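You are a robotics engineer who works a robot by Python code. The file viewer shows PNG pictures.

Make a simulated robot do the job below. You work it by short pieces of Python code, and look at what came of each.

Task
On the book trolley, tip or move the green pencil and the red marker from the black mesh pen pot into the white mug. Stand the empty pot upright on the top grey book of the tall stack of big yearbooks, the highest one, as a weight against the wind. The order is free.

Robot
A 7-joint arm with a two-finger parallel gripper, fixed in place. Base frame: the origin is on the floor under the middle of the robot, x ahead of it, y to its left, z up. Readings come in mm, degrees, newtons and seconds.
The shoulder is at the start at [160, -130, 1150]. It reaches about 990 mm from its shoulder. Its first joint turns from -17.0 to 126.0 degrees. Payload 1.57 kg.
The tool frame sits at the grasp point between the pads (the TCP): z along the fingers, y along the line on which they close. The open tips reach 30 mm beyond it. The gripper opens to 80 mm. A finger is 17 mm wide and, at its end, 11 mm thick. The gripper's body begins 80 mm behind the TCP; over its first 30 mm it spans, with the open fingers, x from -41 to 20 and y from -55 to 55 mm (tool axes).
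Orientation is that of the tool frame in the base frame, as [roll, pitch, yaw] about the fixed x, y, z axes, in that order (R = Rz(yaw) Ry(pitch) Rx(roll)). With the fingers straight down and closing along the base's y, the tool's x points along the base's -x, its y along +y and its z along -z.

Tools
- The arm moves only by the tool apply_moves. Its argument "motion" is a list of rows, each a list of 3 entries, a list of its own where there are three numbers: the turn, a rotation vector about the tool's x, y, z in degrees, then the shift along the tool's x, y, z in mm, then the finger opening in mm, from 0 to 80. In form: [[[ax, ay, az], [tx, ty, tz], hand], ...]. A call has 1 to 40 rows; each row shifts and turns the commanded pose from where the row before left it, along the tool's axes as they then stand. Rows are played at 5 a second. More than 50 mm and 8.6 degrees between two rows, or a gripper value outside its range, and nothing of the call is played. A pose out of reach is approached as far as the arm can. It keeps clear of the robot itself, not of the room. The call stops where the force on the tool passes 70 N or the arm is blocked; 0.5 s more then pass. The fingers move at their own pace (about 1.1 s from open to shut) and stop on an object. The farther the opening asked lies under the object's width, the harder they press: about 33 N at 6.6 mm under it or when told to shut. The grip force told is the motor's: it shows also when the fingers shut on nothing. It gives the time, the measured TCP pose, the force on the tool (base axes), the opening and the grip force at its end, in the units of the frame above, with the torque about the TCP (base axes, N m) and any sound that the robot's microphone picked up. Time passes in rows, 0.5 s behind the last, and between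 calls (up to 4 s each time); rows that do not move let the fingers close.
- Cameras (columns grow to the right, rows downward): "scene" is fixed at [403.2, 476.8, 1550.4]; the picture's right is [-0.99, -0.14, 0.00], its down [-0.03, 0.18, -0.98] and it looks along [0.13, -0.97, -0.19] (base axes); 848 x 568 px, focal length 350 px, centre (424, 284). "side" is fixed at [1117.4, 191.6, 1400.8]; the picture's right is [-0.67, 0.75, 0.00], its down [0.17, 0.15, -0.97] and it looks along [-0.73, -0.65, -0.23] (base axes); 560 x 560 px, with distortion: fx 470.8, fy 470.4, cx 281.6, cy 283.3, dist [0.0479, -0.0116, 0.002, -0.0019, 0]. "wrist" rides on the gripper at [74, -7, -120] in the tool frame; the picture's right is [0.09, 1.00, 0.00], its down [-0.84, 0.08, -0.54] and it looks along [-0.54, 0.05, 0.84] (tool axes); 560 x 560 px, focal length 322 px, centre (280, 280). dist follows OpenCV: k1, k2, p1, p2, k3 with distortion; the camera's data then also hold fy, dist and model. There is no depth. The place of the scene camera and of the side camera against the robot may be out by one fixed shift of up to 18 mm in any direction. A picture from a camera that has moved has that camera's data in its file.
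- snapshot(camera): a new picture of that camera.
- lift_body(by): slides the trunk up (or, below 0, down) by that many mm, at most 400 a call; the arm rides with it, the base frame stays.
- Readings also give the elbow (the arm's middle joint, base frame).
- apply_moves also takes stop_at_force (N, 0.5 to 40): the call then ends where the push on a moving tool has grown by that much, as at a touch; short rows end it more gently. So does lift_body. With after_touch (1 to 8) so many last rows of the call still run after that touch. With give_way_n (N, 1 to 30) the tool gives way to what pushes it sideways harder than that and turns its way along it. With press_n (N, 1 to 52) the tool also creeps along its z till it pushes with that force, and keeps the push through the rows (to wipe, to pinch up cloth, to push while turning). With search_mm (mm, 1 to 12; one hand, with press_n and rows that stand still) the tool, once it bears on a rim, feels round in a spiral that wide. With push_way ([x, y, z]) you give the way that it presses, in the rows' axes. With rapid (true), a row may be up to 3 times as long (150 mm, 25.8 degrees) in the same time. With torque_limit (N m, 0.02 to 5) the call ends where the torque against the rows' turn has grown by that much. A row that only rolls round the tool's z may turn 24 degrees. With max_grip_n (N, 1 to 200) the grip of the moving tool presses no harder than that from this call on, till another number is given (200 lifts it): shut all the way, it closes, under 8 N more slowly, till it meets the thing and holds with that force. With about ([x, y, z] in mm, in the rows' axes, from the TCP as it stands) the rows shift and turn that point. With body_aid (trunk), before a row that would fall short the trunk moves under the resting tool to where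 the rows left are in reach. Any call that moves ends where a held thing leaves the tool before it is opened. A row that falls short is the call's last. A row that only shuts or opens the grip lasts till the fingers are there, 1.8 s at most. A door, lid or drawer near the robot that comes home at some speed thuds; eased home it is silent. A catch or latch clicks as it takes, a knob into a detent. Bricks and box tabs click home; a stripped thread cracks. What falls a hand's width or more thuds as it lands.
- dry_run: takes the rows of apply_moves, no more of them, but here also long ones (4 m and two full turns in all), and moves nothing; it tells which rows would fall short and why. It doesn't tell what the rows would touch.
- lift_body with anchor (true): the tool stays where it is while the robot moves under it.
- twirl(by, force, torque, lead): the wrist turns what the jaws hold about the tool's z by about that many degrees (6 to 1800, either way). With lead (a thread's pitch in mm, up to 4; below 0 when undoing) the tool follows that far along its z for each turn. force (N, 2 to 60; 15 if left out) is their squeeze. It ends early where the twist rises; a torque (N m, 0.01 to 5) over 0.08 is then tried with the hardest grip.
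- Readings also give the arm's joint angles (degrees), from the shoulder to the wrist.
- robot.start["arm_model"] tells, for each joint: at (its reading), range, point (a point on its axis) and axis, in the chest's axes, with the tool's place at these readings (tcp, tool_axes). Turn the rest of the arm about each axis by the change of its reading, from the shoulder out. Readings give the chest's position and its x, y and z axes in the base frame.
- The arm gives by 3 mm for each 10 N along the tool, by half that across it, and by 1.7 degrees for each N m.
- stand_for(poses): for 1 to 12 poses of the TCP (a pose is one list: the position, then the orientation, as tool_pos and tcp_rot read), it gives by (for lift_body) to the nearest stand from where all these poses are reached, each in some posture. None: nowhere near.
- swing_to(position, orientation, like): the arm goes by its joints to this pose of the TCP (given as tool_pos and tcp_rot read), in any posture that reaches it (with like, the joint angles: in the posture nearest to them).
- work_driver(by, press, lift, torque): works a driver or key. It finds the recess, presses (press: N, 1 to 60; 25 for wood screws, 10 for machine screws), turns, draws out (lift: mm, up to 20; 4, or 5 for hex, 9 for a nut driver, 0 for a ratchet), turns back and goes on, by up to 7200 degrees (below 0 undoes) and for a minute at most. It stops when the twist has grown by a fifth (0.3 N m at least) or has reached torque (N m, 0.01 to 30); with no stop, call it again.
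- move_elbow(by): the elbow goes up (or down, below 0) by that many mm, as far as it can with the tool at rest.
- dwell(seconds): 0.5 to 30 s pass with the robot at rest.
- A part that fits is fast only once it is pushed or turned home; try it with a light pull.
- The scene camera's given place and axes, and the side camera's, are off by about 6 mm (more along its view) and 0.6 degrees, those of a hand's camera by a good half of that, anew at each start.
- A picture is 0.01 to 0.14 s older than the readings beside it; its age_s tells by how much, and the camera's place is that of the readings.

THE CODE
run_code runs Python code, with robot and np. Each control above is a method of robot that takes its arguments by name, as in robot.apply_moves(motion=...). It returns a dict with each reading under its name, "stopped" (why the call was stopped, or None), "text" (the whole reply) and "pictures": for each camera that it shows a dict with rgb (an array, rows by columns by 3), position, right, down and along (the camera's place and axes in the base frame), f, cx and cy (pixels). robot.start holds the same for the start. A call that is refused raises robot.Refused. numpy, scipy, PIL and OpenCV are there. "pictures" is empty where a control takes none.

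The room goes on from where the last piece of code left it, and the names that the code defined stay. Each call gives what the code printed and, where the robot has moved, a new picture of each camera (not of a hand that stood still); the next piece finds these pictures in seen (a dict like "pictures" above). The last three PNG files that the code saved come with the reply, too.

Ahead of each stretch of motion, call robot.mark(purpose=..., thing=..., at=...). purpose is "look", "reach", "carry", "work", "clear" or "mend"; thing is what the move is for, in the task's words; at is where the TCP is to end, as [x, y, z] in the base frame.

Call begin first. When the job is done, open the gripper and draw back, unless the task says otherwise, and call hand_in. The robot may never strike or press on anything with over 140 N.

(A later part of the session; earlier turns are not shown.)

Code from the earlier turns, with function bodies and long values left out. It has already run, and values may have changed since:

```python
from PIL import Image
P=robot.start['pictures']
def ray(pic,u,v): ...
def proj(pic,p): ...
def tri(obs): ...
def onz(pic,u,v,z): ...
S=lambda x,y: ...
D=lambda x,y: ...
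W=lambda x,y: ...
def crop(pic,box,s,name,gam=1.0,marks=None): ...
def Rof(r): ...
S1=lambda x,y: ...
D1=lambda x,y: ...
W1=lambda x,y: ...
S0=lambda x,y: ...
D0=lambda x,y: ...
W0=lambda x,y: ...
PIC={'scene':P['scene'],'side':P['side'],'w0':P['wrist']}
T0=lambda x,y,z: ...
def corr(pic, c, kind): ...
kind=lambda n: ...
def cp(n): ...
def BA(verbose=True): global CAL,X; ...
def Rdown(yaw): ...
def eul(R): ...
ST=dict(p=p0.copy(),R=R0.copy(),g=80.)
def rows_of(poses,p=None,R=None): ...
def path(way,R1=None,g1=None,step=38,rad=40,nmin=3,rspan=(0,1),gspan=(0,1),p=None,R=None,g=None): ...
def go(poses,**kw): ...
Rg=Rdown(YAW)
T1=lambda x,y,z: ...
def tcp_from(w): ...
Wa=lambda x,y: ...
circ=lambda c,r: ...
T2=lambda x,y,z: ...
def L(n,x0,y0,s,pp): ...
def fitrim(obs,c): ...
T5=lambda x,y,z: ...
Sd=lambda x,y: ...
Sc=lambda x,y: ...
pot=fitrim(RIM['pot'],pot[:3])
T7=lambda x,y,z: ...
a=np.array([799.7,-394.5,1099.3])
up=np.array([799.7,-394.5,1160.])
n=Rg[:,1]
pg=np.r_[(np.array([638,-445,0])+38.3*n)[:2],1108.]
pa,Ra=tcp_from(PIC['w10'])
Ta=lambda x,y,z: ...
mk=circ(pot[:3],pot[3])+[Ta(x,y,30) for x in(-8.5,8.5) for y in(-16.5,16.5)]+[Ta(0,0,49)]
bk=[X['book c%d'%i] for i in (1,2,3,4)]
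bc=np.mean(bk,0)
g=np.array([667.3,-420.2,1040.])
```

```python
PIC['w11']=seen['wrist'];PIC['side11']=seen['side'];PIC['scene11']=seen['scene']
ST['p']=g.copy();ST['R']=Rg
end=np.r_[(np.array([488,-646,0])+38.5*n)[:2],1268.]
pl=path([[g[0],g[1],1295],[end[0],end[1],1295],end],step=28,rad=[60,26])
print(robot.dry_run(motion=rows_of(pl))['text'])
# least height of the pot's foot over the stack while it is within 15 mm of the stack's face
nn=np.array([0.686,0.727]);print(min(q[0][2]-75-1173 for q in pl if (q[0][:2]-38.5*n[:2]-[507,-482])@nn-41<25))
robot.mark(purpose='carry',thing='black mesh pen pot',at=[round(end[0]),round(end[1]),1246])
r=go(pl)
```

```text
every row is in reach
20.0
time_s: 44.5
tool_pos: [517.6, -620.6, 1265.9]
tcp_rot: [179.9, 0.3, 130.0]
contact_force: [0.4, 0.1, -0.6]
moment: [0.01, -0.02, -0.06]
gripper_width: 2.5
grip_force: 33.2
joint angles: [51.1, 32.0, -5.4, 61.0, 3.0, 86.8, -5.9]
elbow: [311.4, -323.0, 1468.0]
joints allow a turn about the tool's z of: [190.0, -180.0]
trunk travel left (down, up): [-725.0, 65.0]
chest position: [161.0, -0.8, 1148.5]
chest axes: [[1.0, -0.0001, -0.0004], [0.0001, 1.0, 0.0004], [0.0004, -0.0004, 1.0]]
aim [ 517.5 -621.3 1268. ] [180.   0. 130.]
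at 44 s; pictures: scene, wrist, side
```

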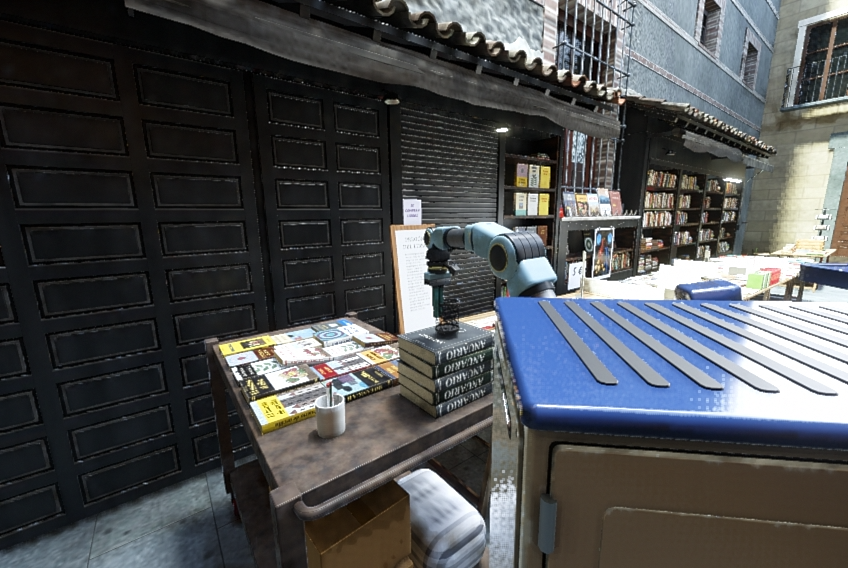

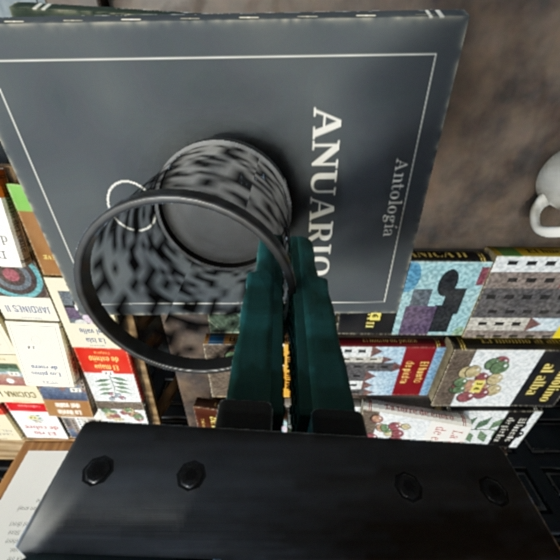

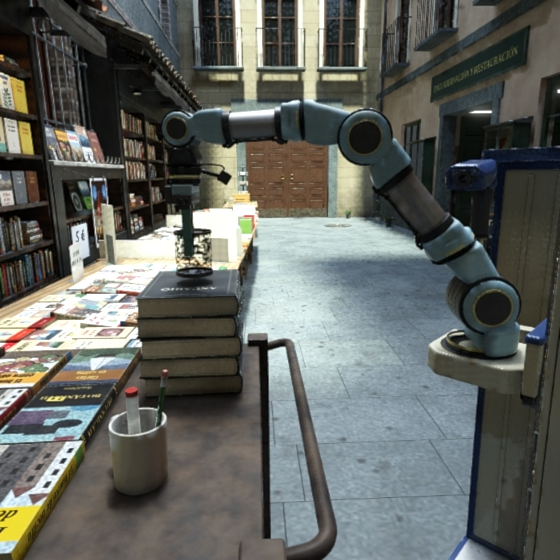

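```python
PIC['w12']=seen['wrist'];PIC['side12']=seen['side'];PIC['scene12']=seen['scene']
pb,Rb=tcp_from(PIC['w12']);print(pb,eul(Rb))
c=pb+Rb@np.array([0,-38.5,0])
mk=circ(c+[0,0,20],38.8)+circ(c-[0,0,70],38.5)
crop(cp('w12'),(60,120,320,390),4,'a.png',0.7,mk)
crop(cp('side12'),(150,210,240,300),9,'b.png',0.8,mk+circ(np.r_[c[:2],1172],39))
crop(cp('scene12'),(415,280,480,350),12,'c.png',0.6,mk)
```

```text
[ 516.3 -619.8 1267.1] [179.8   0.4 130. ]
at 44 s; pictures: a.png, b.png, c.png
```

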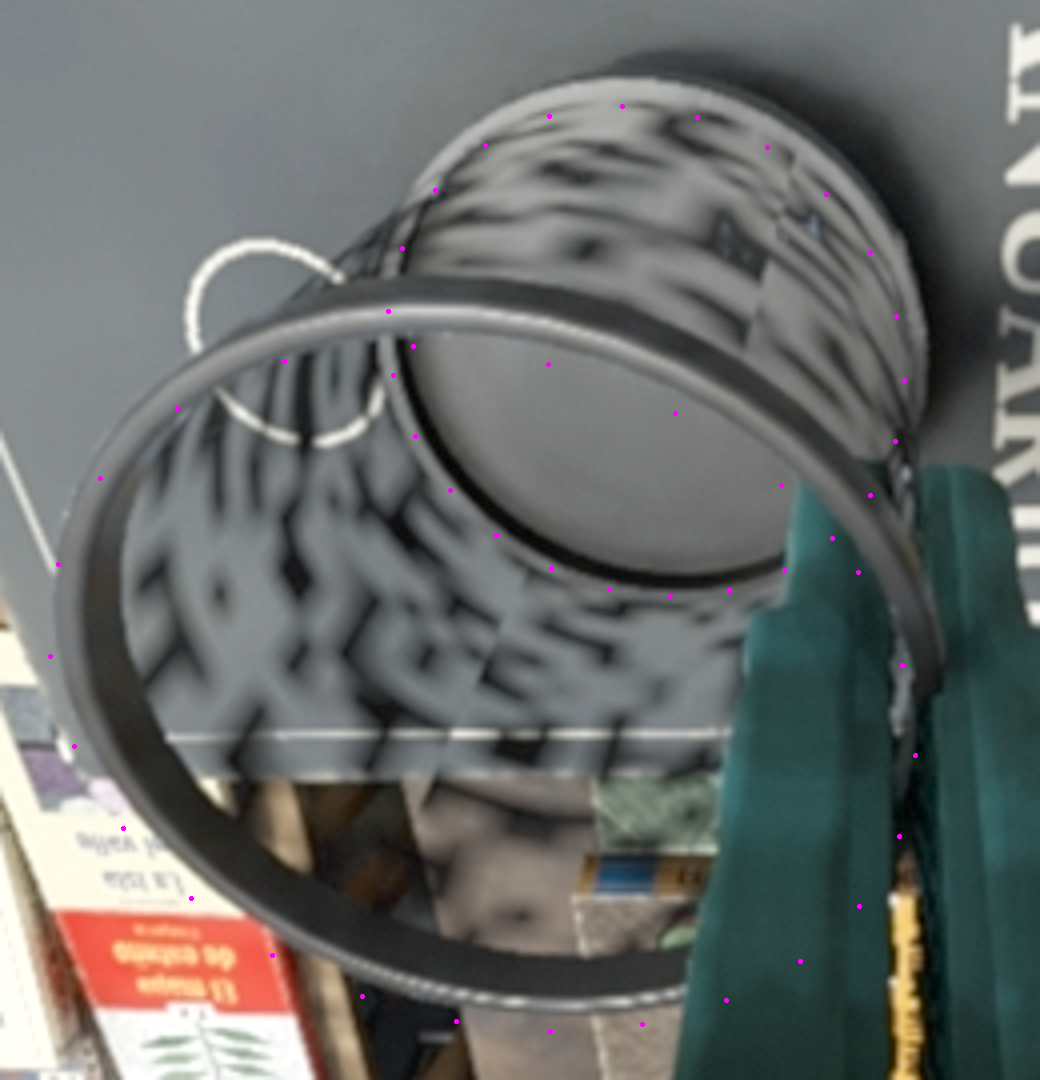

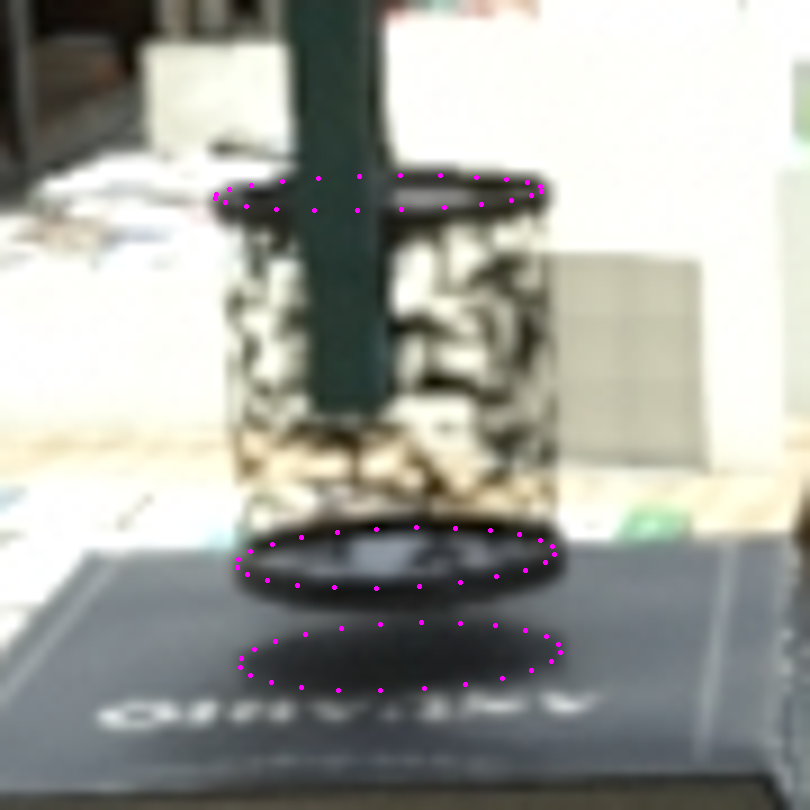

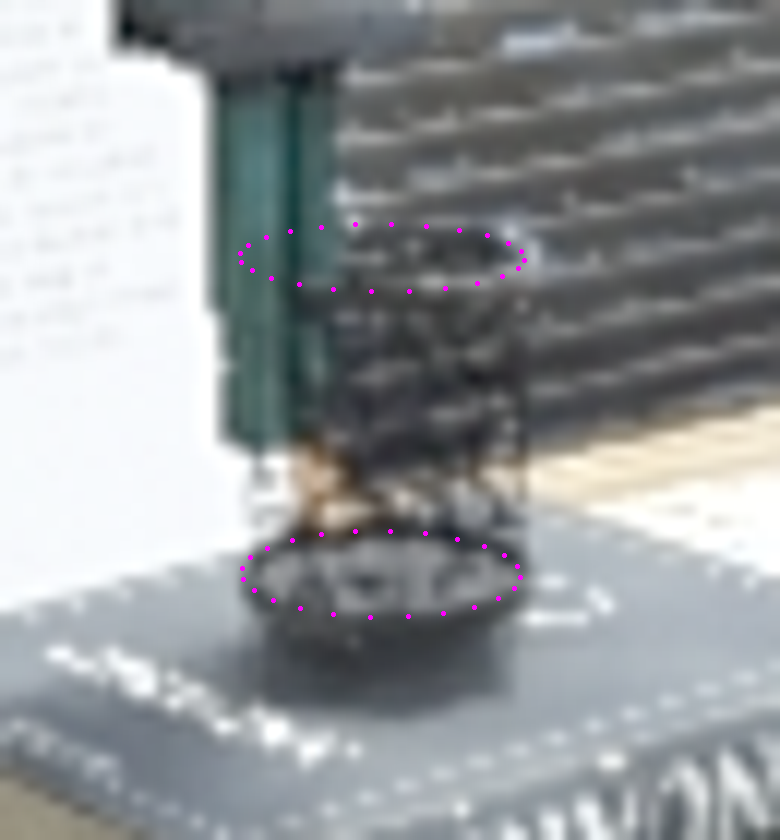

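```python
ST['p']=end.copy();ST['R']=Rg
robot.mark(purpose='carry',thing='black mesh pen pot',at=[round(end[0]),round(end[1]),1246])
r=go([(end-[0,0,d],Rg,0) for d in (5,10,14,17,20,23,26,29,32,35)],stop_at_force=3)
```

```text
time_s: 46.3
tool_pos: [517.2, -621.5, 1248.1]
tcp_rot: [-180.0, 0.3, 130.0]
contact_force: [0.4, -0.2, -0.8]
moment: [0.02, 0.01, 0.01]
gripper_width: 2.5
grip_force: 33.2
joint angles: [51.0, 32.0, -5.4, 64.0, 2.9, 83.9, -5.9]
elbow: [311.4, -323.0, 1468.0]
joints allow a turn about the tool's z of: [200.0, -180.0]
trunk travel left (down, up): [-725.0, 65.0]
chest position: [161.0, -0.7, 1148.5]
chest axes: [[1.0, 0.0, -0.0004], [0.0, 1.0, 0.0004], [0.0004, -0.0004, 1.0]]
stopped in row 7: the force on the tool changed by as much as was asked; the commanded pose now lies on the row's line, as far along as the tool got
aim [ 517.5 -621.3 1233. ] [180.   0. 130.]
at 46 s; pictures: scene, wrist, side
```

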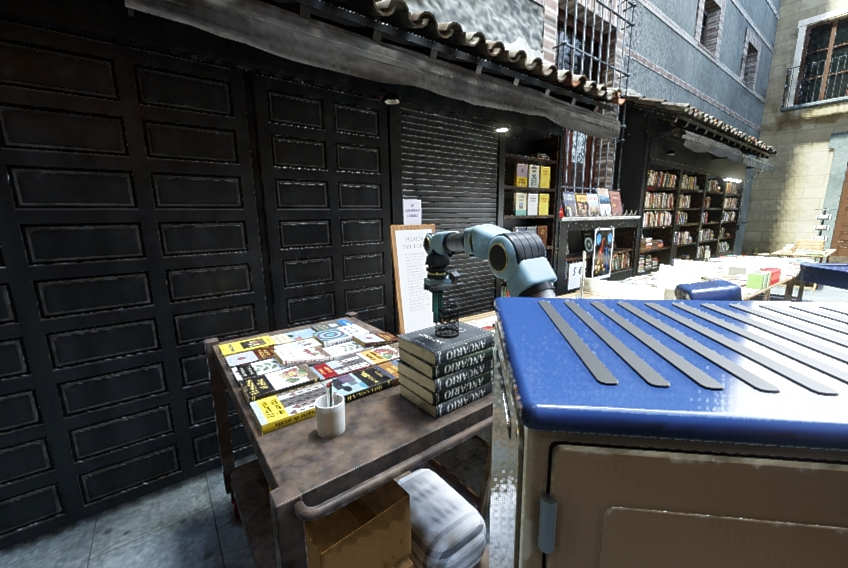

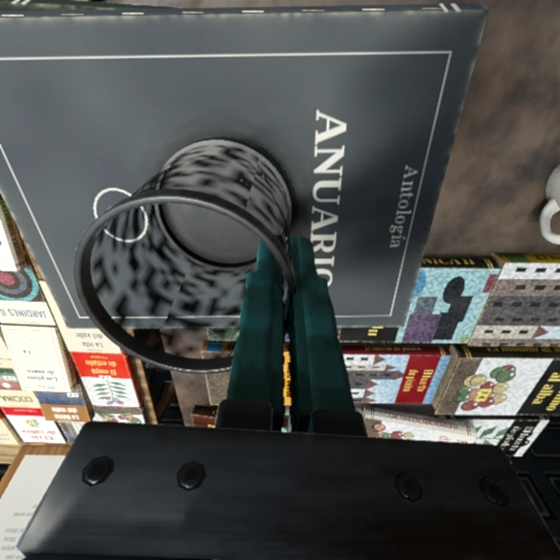

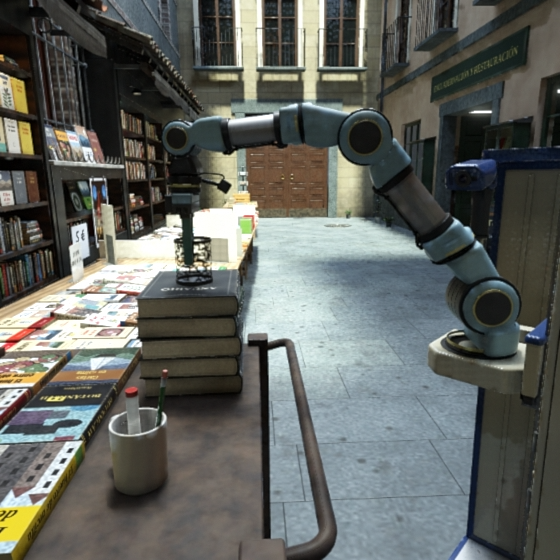

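```python
a=np.array([517.3,-621.4,1247.5]);ST['p']=a.copy();ST['R']=Rg;ST['g']=28
fin=np.array([505,-560,1390.])
robot.mark(purpose='clear',thing='black mesh pen pot',at=fin.tolist())
pl=path([[a[0],a[1],1360],fin],g1=80,step=28,rad=35,gspan=(0.5,1))
r=go([(a,Rg,8),(a,Rg,18),(a,Rg,28)]+pl)
```

```text
time_s: 49.5
tool_pos: [503.5, -560.3, 1389.5]
tcp_rot: [179.9, 0.3, 130.1]
contact_force: [-0.3, 0.3, -0.3]
moment: [-0.04, 0.02, 0.01]
gripper_width: 79.6
grip_force: 0.0
joint angles: [48.7, 26.0, -5.2, 50.9, 2.4, 103.0, -2.9]
elbow: [298.7, -293.1, 1494.6]
joints allow a turn about the tool's z of: [190.0, -180.0]
trunk travel left (down, up): [-725.0, 65.0]
chest position: [161.0, -0.7, 1148.5]
chest axes: [[1.0, -0.0001, -0.0004], [0.0001, 1.0, 0.0003], [0.0004, -0.0003, 1.0]]
aim [ 505. -560. 1390.] [180.   0. 130.]
at 50 s; pictures: scene, wrist, side
```

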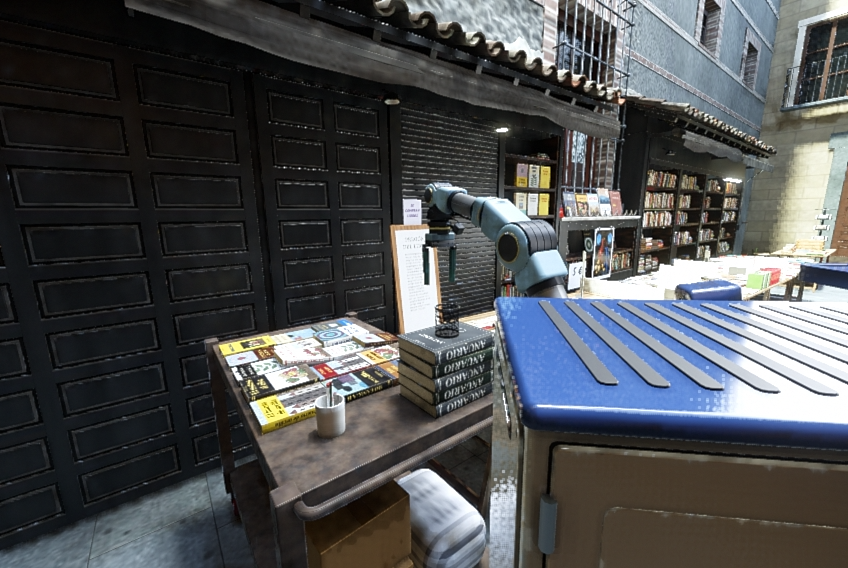

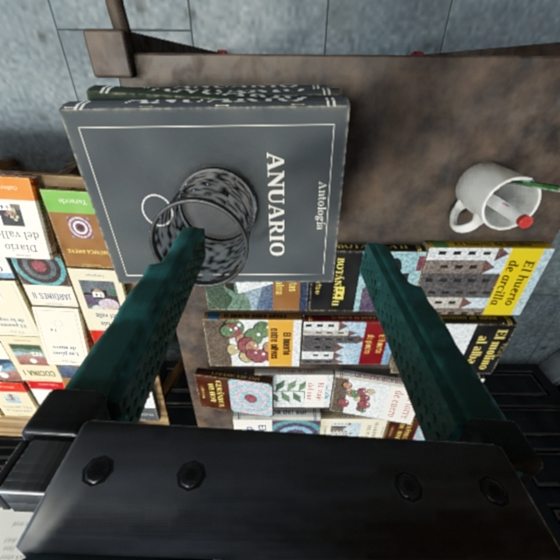

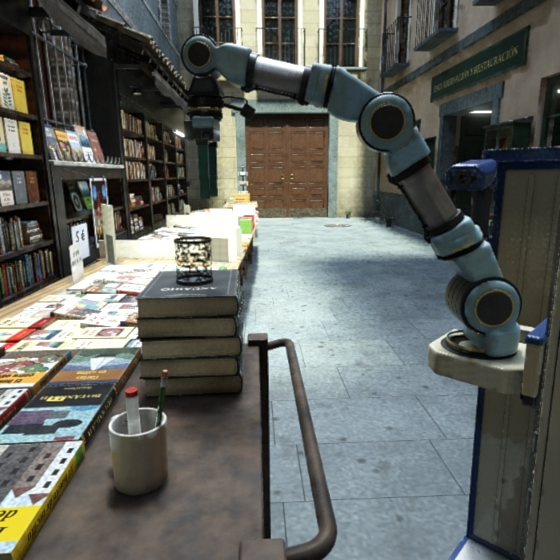

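```python
def pair(k,box,s,name):
    w,h=(box[2]-box[0])*s,(box[3]-box[1])*s
    im=Image.new('RGB',(2*w,h))
    for i,Q in enumerate([P,seen]): im.paste(Image.fromarray(Q[k]['rgb']).crop(box).resize((w,h),Image.BICUBIC),(w*i,0))
    im.save(name)
pair('side',(60,220,290,520),3,'a.png');pair('scene',(210,285,510,460),3,'b.png')
crop(seen['wrist'],(430,145,560,250),7,'c.png')
```

```text
at 50 s; pictures: a.png, b.png, c.png
```

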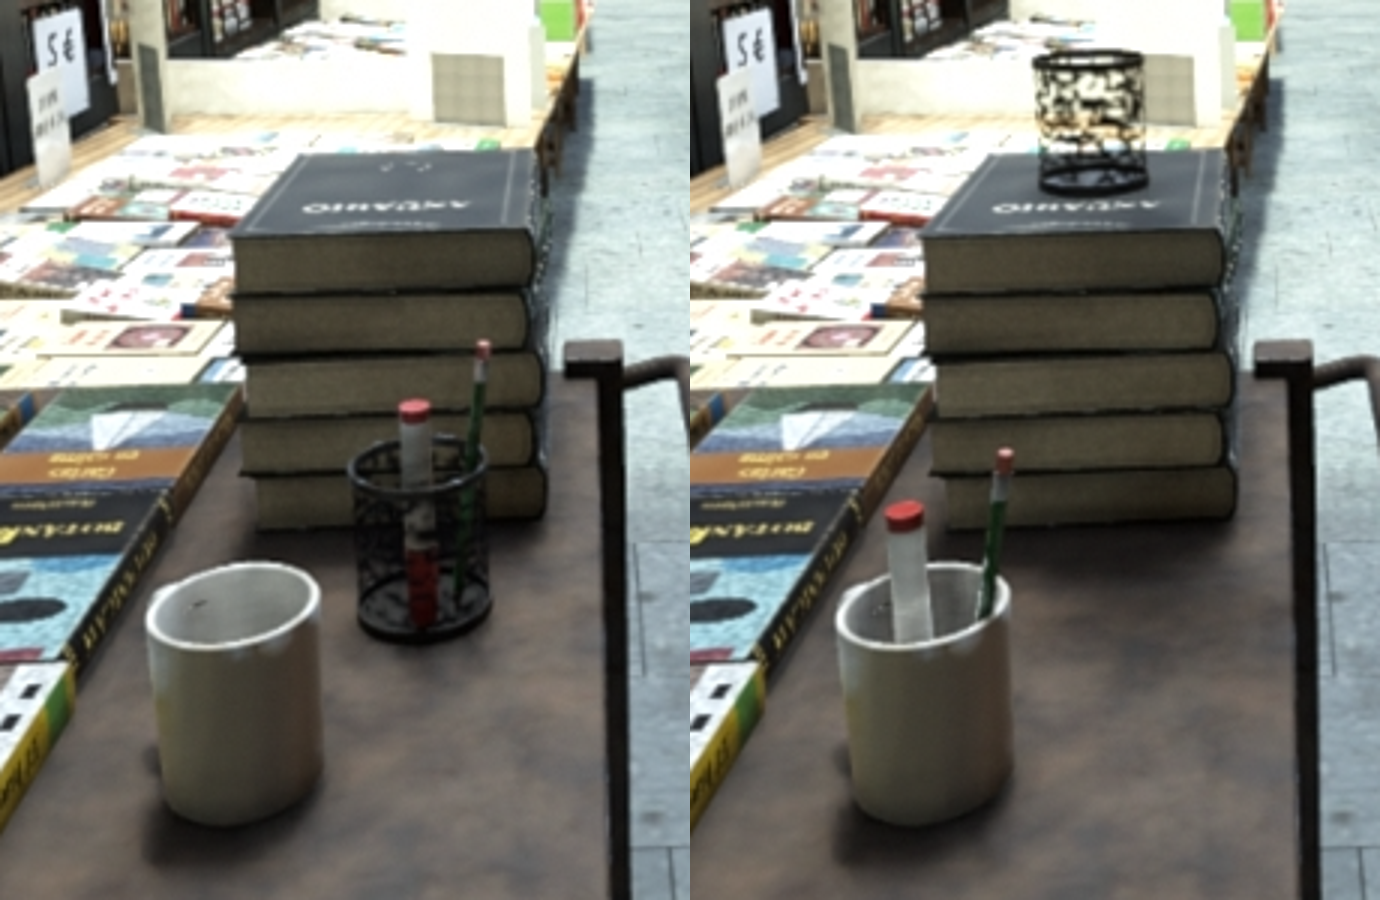

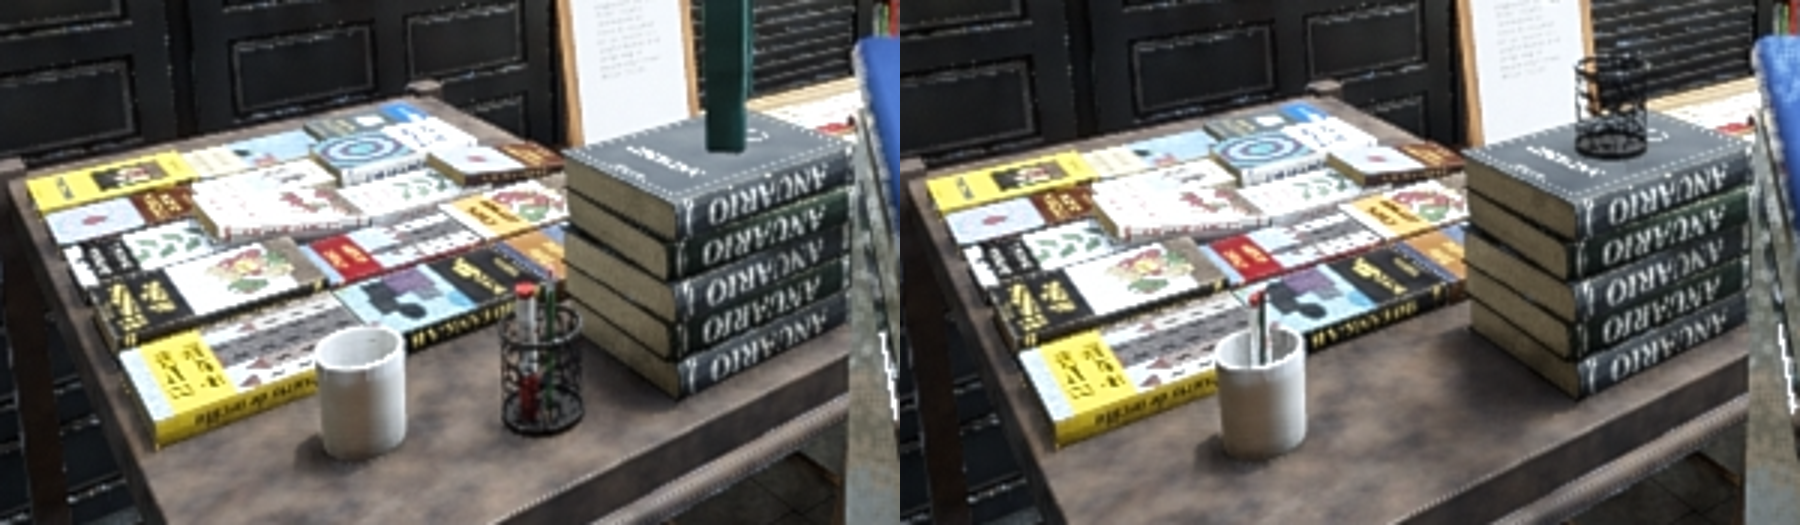

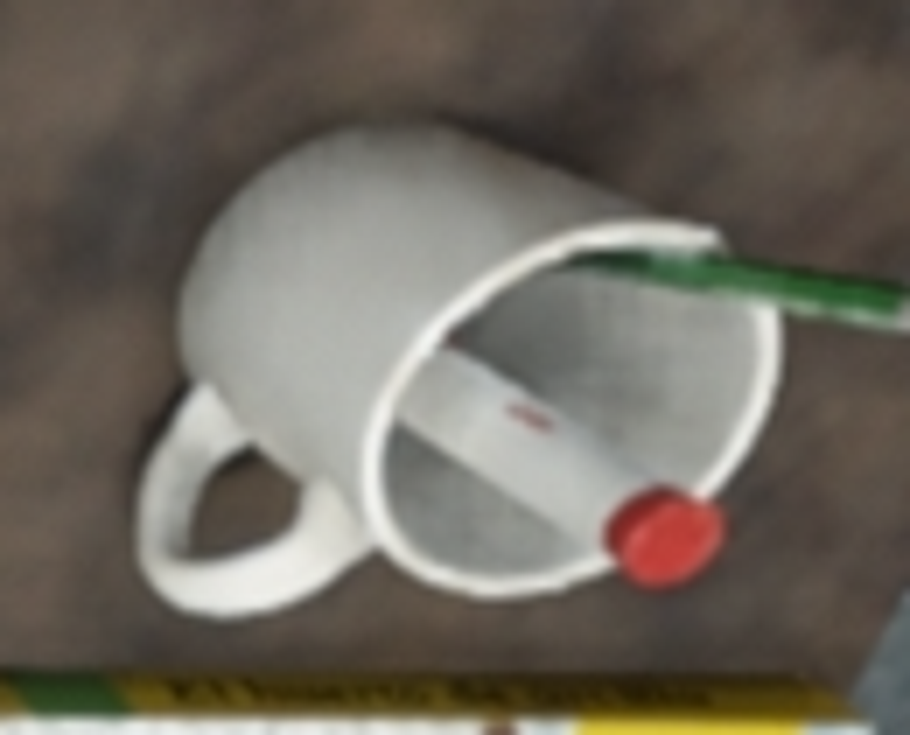

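Request:
hand_in()

```text
Handed in.
```

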